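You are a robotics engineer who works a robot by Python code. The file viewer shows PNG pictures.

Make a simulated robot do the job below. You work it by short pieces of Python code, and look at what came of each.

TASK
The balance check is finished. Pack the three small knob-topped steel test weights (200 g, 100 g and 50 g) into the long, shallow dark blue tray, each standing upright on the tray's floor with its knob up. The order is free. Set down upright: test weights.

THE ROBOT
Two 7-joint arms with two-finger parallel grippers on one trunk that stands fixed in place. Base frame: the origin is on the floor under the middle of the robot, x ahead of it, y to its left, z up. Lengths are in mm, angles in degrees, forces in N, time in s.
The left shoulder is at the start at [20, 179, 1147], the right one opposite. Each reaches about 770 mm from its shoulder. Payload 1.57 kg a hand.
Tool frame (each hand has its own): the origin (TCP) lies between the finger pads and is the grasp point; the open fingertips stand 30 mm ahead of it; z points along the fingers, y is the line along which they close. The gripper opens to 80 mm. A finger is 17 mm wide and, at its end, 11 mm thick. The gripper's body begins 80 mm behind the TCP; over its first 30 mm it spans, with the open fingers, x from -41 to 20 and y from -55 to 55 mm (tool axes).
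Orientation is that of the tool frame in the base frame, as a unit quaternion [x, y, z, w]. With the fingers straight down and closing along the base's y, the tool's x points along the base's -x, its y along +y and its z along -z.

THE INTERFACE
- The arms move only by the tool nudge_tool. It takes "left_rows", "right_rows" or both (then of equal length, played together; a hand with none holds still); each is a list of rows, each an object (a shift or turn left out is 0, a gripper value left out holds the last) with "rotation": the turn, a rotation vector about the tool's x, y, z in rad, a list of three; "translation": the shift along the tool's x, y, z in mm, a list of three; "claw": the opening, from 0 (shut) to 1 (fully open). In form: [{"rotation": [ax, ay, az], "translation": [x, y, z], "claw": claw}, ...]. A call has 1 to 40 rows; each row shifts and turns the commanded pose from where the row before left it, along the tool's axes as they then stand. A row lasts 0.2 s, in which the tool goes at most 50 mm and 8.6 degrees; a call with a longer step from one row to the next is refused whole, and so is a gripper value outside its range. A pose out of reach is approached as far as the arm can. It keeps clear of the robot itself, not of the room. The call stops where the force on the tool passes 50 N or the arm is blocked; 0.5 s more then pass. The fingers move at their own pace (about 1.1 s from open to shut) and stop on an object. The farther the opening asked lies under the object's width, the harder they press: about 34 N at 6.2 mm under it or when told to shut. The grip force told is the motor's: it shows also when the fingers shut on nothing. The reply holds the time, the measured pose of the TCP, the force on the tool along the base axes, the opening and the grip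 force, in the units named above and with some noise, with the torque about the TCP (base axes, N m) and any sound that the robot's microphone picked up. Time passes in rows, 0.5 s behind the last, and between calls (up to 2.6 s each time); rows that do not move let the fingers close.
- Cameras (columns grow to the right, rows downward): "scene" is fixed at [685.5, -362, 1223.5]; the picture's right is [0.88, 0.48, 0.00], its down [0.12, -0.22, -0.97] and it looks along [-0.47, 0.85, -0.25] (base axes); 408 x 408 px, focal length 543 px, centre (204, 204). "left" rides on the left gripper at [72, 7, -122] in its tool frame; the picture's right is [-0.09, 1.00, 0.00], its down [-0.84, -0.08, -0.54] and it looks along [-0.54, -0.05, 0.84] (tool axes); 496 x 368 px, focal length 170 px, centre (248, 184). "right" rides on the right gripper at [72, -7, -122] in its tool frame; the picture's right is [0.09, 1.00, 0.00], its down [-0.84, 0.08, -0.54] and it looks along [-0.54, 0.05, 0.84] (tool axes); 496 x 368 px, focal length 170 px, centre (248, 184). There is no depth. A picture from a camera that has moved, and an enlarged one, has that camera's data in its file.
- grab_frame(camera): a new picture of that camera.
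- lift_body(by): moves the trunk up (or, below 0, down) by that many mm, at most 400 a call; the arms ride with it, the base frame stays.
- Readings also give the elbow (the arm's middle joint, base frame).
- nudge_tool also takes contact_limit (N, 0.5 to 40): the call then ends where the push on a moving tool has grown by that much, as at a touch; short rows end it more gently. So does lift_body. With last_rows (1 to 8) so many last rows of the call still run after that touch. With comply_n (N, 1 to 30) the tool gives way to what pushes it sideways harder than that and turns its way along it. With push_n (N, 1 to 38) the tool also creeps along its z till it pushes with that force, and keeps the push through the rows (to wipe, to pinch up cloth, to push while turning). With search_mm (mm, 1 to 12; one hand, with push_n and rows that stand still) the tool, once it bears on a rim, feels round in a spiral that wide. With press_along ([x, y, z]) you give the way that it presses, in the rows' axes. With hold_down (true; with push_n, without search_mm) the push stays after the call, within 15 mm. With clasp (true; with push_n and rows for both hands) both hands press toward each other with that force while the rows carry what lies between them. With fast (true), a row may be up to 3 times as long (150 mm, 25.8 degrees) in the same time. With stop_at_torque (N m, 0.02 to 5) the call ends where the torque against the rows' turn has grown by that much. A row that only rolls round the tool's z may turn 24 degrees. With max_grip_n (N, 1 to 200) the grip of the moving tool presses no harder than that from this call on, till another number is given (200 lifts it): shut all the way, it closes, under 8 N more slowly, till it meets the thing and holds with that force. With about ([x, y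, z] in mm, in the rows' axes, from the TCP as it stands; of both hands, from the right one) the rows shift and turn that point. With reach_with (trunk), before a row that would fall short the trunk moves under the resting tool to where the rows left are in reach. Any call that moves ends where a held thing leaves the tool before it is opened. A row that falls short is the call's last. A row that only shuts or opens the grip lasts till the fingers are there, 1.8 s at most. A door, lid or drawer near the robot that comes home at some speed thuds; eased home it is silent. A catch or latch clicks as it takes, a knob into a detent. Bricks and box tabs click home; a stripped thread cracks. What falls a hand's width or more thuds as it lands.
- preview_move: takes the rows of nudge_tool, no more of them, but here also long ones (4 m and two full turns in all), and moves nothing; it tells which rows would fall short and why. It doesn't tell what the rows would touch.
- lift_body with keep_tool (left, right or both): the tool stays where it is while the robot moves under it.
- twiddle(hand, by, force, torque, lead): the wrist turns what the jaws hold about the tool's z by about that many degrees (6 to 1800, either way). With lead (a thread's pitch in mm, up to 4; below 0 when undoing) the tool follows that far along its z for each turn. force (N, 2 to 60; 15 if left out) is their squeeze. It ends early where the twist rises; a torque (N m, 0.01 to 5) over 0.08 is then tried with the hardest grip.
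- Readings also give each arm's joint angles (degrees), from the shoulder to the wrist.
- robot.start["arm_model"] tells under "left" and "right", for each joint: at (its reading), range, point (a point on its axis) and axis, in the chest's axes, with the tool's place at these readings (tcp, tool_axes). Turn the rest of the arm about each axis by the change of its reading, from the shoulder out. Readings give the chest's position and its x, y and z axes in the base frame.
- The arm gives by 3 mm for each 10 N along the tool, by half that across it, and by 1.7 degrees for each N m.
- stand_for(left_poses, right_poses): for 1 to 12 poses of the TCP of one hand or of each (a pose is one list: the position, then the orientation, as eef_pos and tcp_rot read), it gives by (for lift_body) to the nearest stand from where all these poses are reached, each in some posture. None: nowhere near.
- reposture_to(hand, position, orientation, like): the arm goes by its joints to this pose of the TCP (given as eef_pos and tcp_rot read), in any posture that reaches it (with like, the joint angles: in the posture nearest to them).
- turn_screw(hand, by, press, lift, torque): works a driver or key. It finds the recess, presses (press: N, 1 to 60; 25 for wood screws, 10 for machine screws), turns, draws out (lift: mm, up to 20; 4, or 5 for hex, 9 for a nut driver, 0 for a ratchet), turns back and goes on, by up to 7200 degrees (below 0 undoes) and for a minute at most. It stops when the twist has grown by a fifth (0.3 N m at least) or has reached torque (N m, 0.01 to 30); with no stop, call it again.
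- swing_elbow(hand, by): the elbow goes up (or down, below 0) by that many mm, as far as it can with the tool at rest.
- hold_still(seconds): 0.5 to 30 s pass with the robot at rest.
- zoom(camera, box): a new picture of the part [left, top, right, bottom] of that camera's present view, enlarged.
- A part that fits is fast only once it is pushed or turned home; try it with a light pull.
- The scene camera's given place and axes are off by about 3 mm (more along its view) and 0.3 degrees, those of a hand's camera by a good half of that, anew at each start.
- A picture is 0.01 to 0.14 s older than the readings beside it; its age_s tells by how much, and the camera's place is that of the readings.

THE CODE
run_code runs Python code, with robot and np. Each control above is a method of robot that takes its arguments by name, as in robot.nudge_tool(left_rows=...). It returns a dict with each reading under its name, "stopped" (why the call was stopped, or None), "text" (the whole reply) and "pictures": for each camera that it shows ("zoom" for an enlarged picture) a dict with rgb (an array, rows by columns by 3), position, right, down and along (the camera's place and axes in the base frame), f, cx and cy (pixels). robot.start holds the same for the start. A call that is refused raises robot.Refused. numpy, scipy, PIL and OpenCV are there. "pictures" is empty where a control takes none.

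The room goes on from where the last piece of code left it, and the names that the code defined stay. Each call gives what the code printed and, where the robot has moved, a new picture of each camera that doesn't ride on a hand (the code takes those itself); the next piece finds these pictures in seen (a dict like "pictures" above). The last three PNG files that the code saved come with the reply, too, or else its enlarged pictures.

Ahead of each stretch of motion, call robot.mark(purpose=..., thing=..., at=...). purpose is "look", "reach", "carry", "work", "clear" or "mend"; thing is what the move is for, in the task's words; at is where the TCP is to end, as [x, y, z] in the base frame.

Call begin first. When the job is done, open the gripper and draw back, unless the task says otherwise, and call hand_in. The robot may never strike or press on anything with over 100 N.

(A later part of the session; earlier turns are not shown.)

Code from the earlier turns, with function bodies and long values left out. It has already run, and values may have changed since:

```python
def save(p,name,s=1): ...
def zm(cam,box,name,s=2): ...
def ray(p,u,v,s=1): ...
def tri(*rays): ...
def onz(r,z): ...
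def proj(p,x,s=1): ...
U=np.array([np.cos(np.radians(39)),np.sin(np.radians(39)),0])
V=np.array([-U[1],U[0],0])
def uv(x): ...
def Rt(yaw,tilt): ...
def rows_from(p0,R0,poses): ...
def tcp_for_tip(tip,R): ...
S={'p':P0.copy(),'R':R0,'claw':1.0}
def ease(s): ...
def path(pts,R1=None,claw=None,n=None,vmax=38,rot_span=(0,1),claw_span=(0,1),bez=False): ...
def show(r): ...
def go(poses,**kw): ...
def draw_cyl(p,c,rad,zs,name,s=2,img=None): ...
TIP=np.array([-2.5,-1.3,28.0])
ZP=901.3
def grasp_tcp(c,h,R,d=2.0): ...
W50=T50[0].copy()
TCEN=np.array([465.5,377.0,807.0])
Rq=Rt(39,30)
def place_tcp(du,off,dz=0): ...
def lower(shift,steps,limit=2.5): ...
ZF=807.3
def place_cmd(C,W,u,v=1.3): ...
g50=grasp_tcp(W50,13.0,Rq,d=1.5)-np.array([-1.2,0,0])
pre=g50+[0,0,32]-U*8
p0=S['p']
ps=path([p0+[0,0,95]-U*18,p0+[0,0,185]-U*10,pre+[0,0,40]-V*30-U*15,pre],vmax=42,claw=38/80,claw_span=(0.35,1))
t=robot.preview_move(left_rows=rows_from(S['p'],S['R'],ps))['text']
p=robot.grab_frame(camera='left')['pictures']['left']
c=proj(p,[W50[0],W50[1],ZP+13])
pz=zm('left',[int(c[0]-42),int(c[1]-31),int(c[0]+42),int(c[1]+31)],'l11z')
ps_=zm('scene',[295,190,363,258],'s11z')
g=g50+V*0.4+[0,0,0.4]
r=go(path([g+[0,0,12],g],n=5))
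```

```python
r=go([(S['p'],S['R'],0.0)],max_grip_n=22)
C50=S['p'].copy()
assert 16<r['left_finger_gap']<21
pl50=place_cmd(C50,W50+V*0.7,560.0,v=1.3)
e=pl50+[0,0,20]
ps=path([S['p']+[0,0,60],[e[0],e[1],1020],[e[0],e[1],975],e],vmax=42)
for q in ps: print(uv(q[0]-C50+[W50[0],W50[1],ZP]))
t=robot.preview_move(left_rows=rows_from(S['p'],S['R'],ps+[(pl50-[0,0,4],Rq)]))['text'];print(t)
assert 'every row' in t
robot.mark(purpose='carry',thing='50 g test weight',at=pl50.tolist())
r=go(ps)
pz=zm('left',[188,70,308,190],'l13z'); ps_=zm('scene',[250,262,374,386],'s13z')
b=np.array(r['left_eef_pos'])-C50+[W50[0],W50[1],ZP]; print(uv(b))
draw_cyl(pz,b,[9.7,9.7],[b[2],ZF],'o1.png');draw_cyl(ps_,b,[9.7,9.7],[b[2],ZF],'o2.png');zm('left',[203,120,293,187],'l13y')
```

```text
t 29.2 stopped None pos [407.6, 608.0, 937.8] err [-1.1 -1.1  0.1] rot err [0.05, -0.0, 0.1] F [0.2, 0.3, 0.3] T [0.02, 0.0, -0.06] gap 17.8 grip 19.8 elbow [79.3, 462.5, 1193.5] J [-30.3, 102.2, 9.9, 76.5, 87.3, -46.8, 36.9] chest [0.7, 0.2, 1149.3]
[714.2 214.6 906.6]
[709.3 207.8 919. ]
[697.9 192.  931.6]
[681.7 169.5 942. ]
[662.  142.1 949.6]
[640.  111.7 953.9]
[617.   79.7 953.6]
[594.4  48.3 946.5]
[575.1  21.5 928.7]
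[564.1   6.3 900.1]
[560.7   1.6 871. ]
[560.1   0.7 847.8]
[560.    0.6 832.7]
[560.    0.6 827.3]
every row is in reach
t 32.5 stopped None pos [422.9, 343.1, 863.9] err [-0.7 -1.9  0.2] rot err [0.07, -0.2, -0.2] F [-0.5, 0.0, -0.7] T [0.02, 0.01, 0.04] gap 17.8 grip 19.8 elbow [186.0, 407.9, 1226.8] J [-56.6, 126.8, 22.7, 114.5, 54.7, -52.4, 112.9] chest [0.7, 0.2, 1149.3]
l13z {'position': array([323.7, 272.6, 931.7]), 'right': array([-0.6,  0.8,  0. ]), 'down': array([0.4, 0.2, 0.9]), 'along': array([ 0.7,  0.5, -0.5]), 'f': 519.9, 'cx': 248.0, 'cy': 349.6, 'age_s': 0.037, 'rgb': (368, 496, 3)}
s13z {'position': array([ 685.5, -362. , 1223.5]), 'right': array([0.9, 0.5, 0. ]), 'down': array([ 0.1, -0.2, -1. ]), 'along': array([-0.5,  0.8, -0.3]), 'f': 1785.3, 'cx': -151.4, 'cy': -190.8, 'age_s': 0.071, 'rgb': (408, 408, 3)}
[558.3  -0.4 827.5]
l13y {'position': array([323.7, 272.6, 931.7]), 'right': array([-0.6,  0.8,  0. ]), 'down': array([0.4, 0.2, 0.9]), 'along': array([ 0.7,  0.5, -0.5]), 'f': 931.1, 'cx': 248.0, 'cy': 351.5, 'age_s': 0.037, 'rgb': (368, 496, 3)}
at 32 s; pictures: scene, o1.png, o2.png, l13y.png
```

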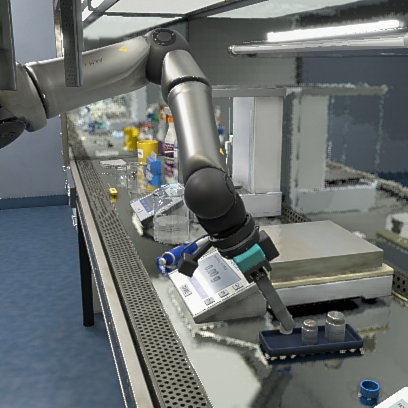

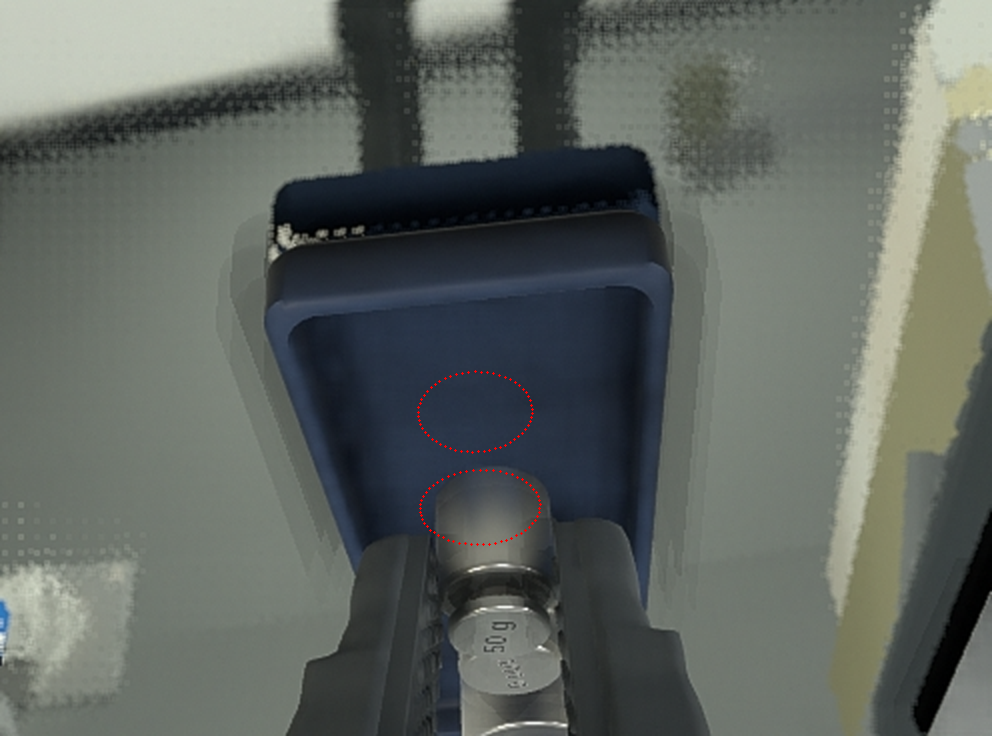

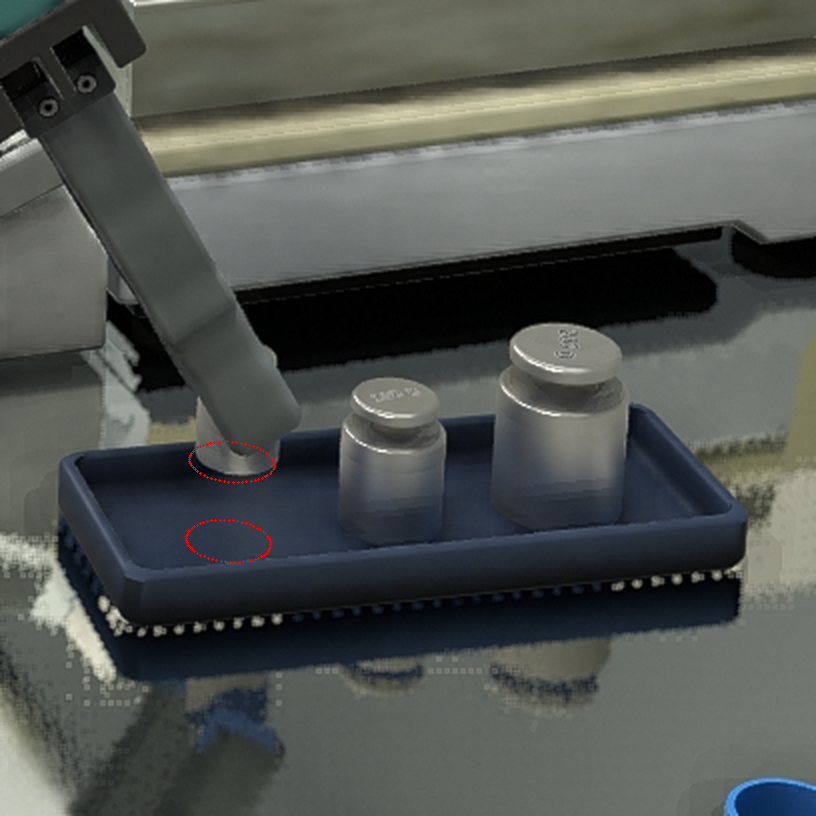

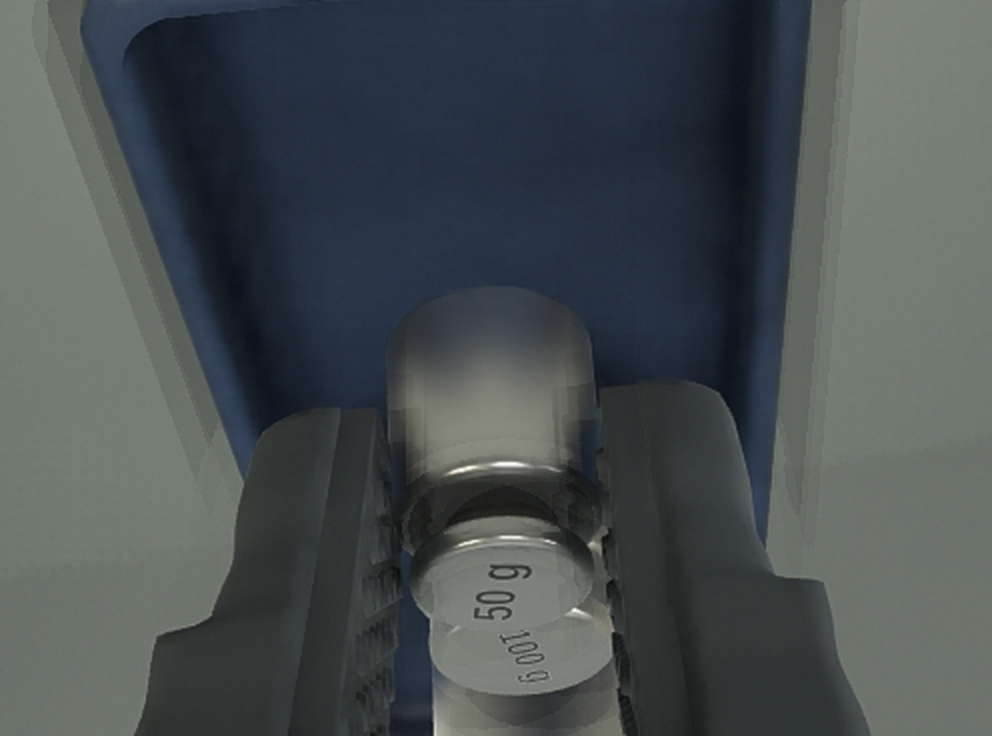

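```python
r=lower(np.zeros(3),[5,5,4.5,3,2,1.1,0,0],limit=5)
print(r.get('left_mean force'))
zm('left',[203,120,293,187],'l14z');zm('scene',[255,295,323,363],'s14z')
```

```text
t 34.2 stopped None pos [423.9, 345.6, 842.9] err [ 0.3  0.6 -0.2] rot err [0.3, -0.03, 0.14] F [0.6, 0.4, 1.4] T [0.06, 0.02, 0.01] gap 17.8 grip 19.4 elbow [195.1, 404.9, 1217.3] J [-61.3, 127.7, 23.7, 112.6, 51.5, -51.2, 115.9] chest [0.6, 0.2, 1149.3]
['time: 34.2', 'left_eef_pos: [423.9, 345.6, 842.9]']
[0.02, 0.31, 1.24]
l14z {'position': array([324.1, 272. , 910.6]), 'right': array([-0.6,  0.8,  0. ]), 'down': array([0.4, 0.2, 0.9]), 'along': array([ 0.7,  0.5, -0.5]), 'f': 931.1, 'cx': 248.0, 'cy': 351.5, 'age_s': 0.052, 'rgb': (368, 496, 3)}
s14z {'position': array([ 685.5, -362. , 1223.5]), 'right': array([0.9, 0.5, 0. ]), 'down': array([ 0.1, -0.2, -1. ]), 'along': array([-0.5,  0.8, -0.3]), 'f': 3255.5, 'cx': -306.0, 'cy': -546.0, 'age_s': 0.086, 'rgb': (408, 408, 3)}
at 34 s; pictures: scene, l14z.png, s14z.png
```

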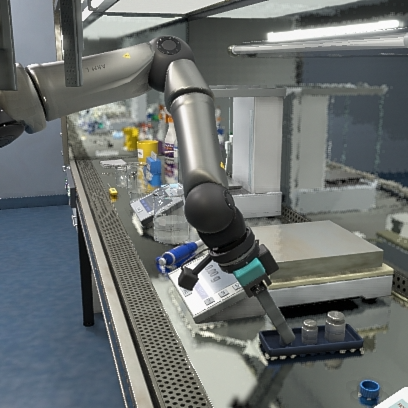

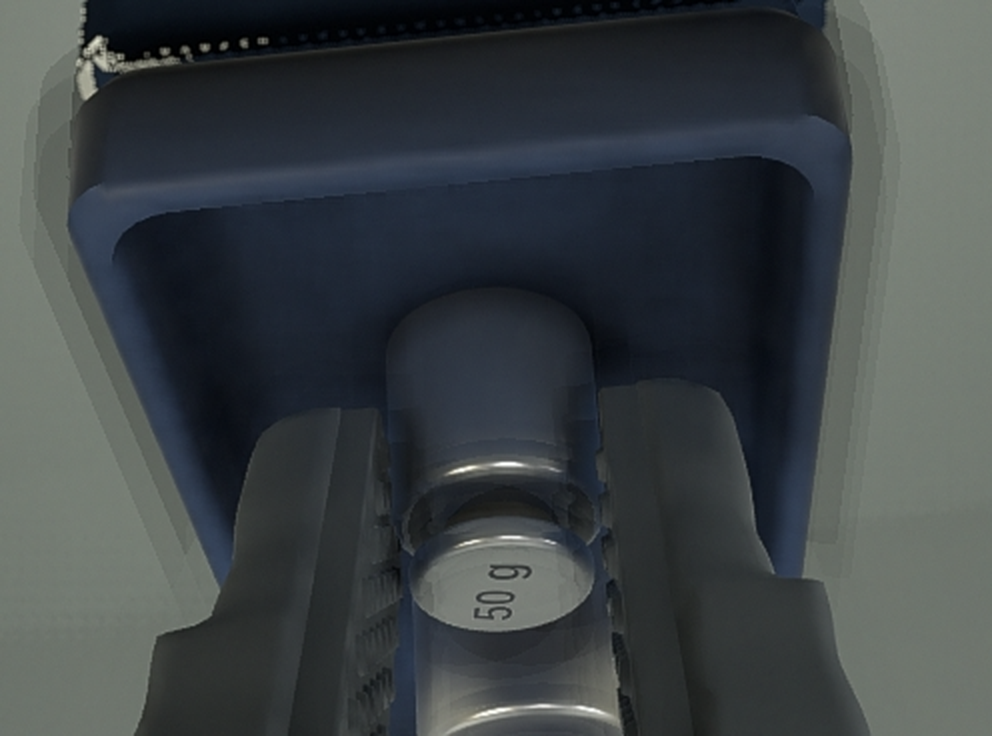

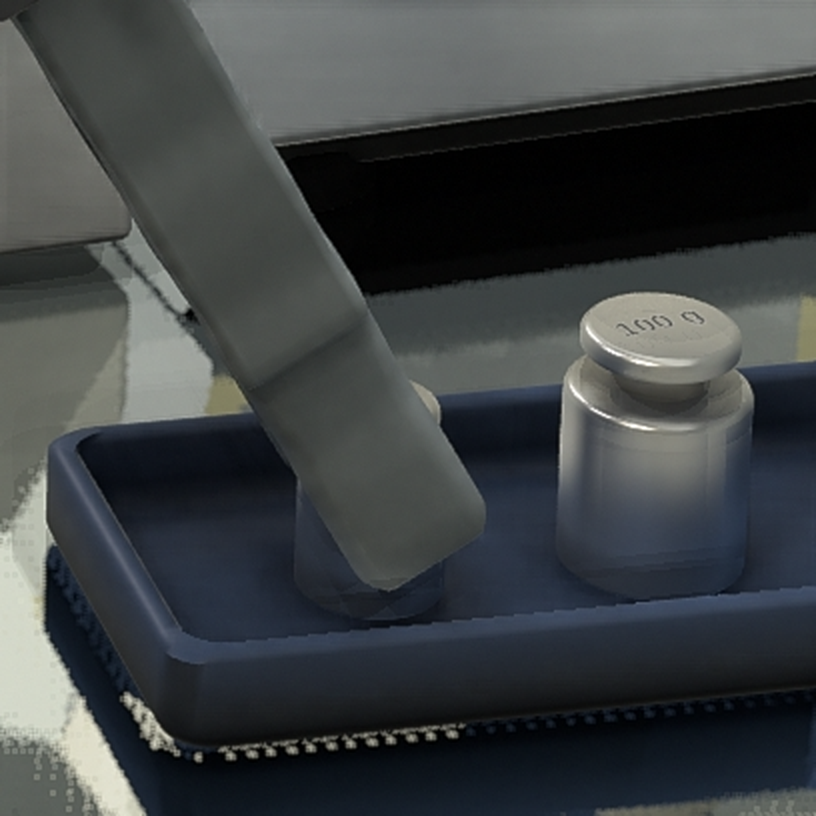

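```python
p0=S['p'].copy(); end=p0+[0,0,150]-U*45
robot.mark(purpose='clear',thing='50 g test weight',at=end.tolist())
ps=path([p0+[0,0,70]-U*15,end],n=8,claw=1.0,claw_span=(0.45,1))
t=robot.preview_move(left_rows=rows_from(S['p'],S['R'],ps))['text'];print(t)
assert 'every row' in t
r=go([(S['p'],S['R'],27/80)])
assert r['stopped'] is None and np.linalg.norm(r['left_wrist_force'])<4
r=go(ps); print(r['text'])
p=robot.grab_frame(camera='left')['pictures']['left']
c=proj(p,TCEN+[0,0,15]);print(c)
zm('left',[int(c[0]-75),max(0,int(c[1]-65)),int(c[0]+75),max(0,int(c[1]-65))+112],'lfin'); zm('scene',[250,275,374,399],'sfin'); zm('scene',[130,130,408,408],'sall')
```

```text
every row is in reach
t 34.8 stopped None pos [423.0, 344.7, 842.9] err [-0.6 -0.3 -0.2] rot err [0.22, -0.06, 0.01] F [-0.1, 0.2, -0.1] T [0.02, 0.0, 0.03] gap 27.0 grip 0.1 elbow [197.1, 403.8, 1213.0] J [-61.4, 127.7, 23.7, 112.7, 51.3, -51.2, 116.1] chest [0.7, 0.2, 1149.3]
t 36.8 stopped None pos [387.7, 317.0, 992.6] err [-0.9  0.3 -0.5] rot err [-0.01, -0.14, 0.06] F [0.6, -0.4, -0.8] T [0.01, -0.04, 0.0] gap 80.1 grip 0.1 elbow [123.6, 419.9, 1283.7] J [-28.6, 122.5, 21.8, 128.5, 74.0, -67.1, 101.5] chest [0.6, 0.2, 1149.3]
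time: 36.8
left_eef_pos: [387.7, 317.0, 992.6]
left_tcp_rot: [-0.323, 0.91, 0.086, 0.245]
left_wrist_force: [0.6, -0.4, -0.8]
left_wrist_torque: [0.01, -0.04, 0.0]
left_finger_gap: 80.1
left_grip_force: 0.1
left_joint angles: [-28.6, 122.5, 21.8, 128.5, 74.0, -67.1, 101.5]
left_elbow: [123.6, 419.9, 1283.7]
right_eef_pos: [271.6, 50.8, 1225.0]
right_tcp_rot: [0.001, 1.0, 0.0, 0.0]
right_wrist_force: [0.0, 1.0, -0.8]
right_wrist_torque: [0.02, 0.01, 0.03]
right_finger_gap: 80.0
right_grip_force: 0.0
right_joint angles: [120.8, 6.7, -66.7, 86.9, -57.6, 114.9, -86.0]
right_elbow: [263.8, -186.9, 1310.5]
left joints allow a turn about the tool's z of: [280.0, -70.0]
trunk travel left (down, up): [-202.0, 368.0]
chest position: [0.6, 0.2, 1149.3]
chest axes: [[1.0, 0.0, 0.0001], [0.0, 1.0, 0.0], [-0.0001, 0.0, 1.0]]
[246.6 121.3]
lfin {'position': array([ 287.8,  246.4, 1061.8]), 'right': array([-0.6,  0.8,  0. ]), 'down': array([0.4, 0.2, 0.9]), 'along': array([ 0.7,  0.5, -0.5]), 'f': 557.0, 'cx': 254.6, 'cy': 420.6, 'age_s': 0.049, 'rgb': (368, 496, 3)}
sfin {'position': array([ 685.5, -362. , 1223.5]), 'right': array([0.9, 0.5, 0. ]), 'down': array([ 0.1, -0.2, -1. ]), 'along': array([-0.5,  0.8, -0.3]), 'f': 1785.3, 'cx': -151.4, 'cy': -233.6, 'age_s': 0.083, 'rgb': (408, 408, 3)}
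sall {'position': array([ 685.5, -362. , 1223.5]), 'right': array([0.9, 0.5, 0. ]), 'down': array([ 0.1, -0.2, -1. ]), 'along': array([-0.5,  0.8, -0.3]), 'f': 796.3, 'cx': 108.6, 'cy': 108.6, 'age_s': 0.083, 'rgb': (408, 408, 3)}
at 37 s; pictures: scene, lfin.png, sfin.png, sall.png
```

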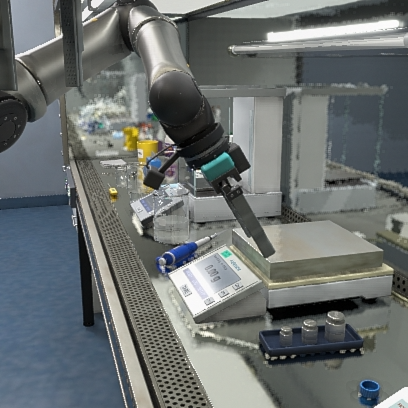

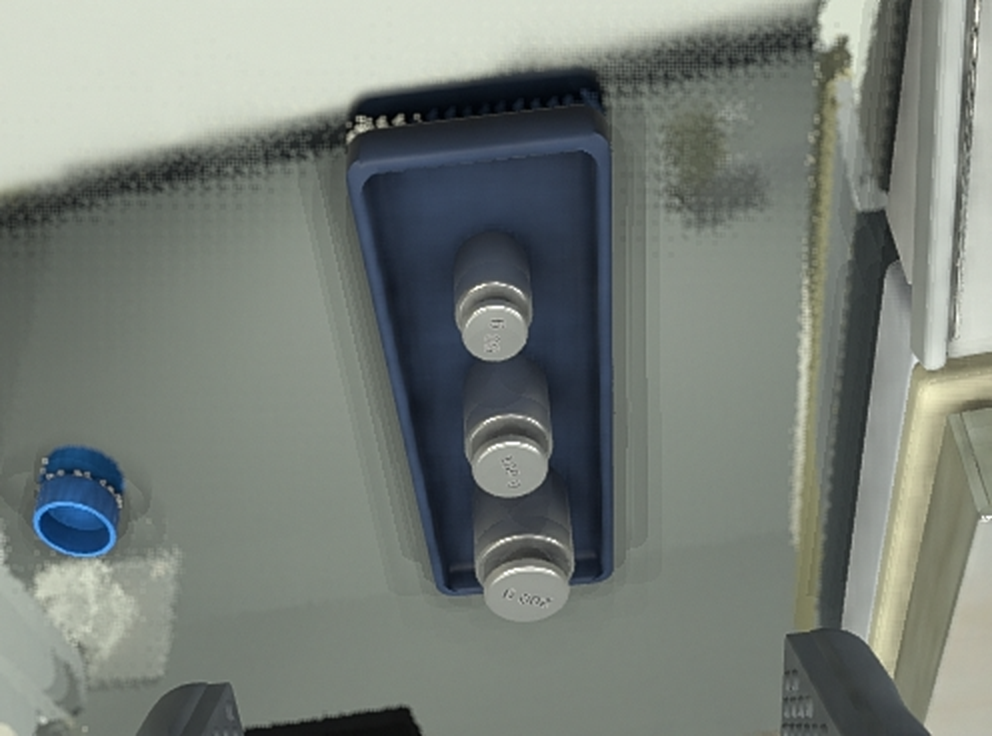

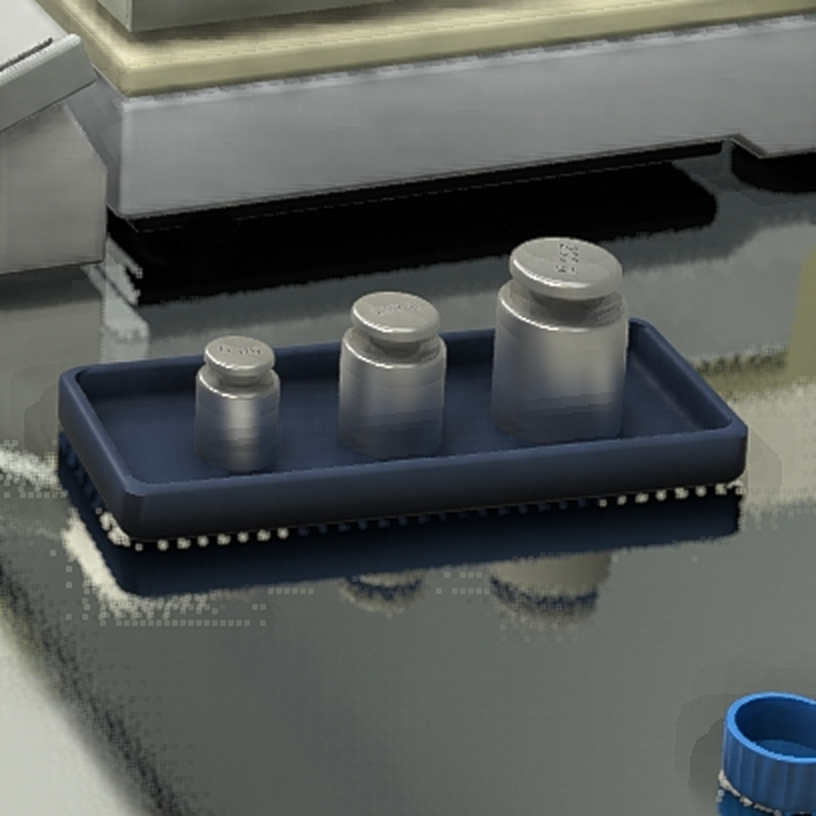

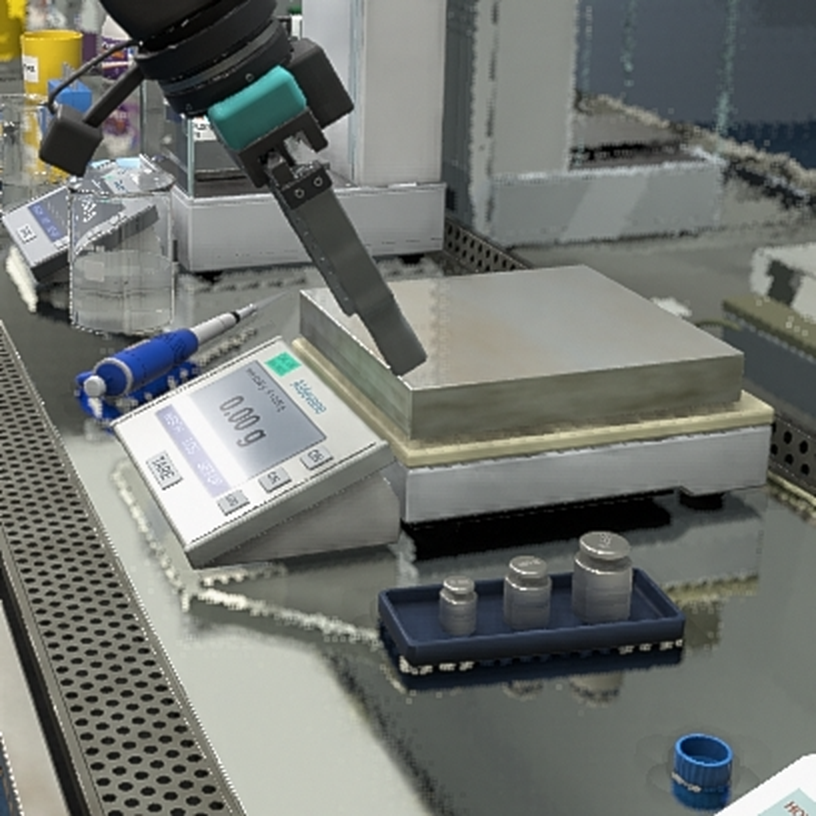

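Request:
hand_in()

```text
Handed in.
```

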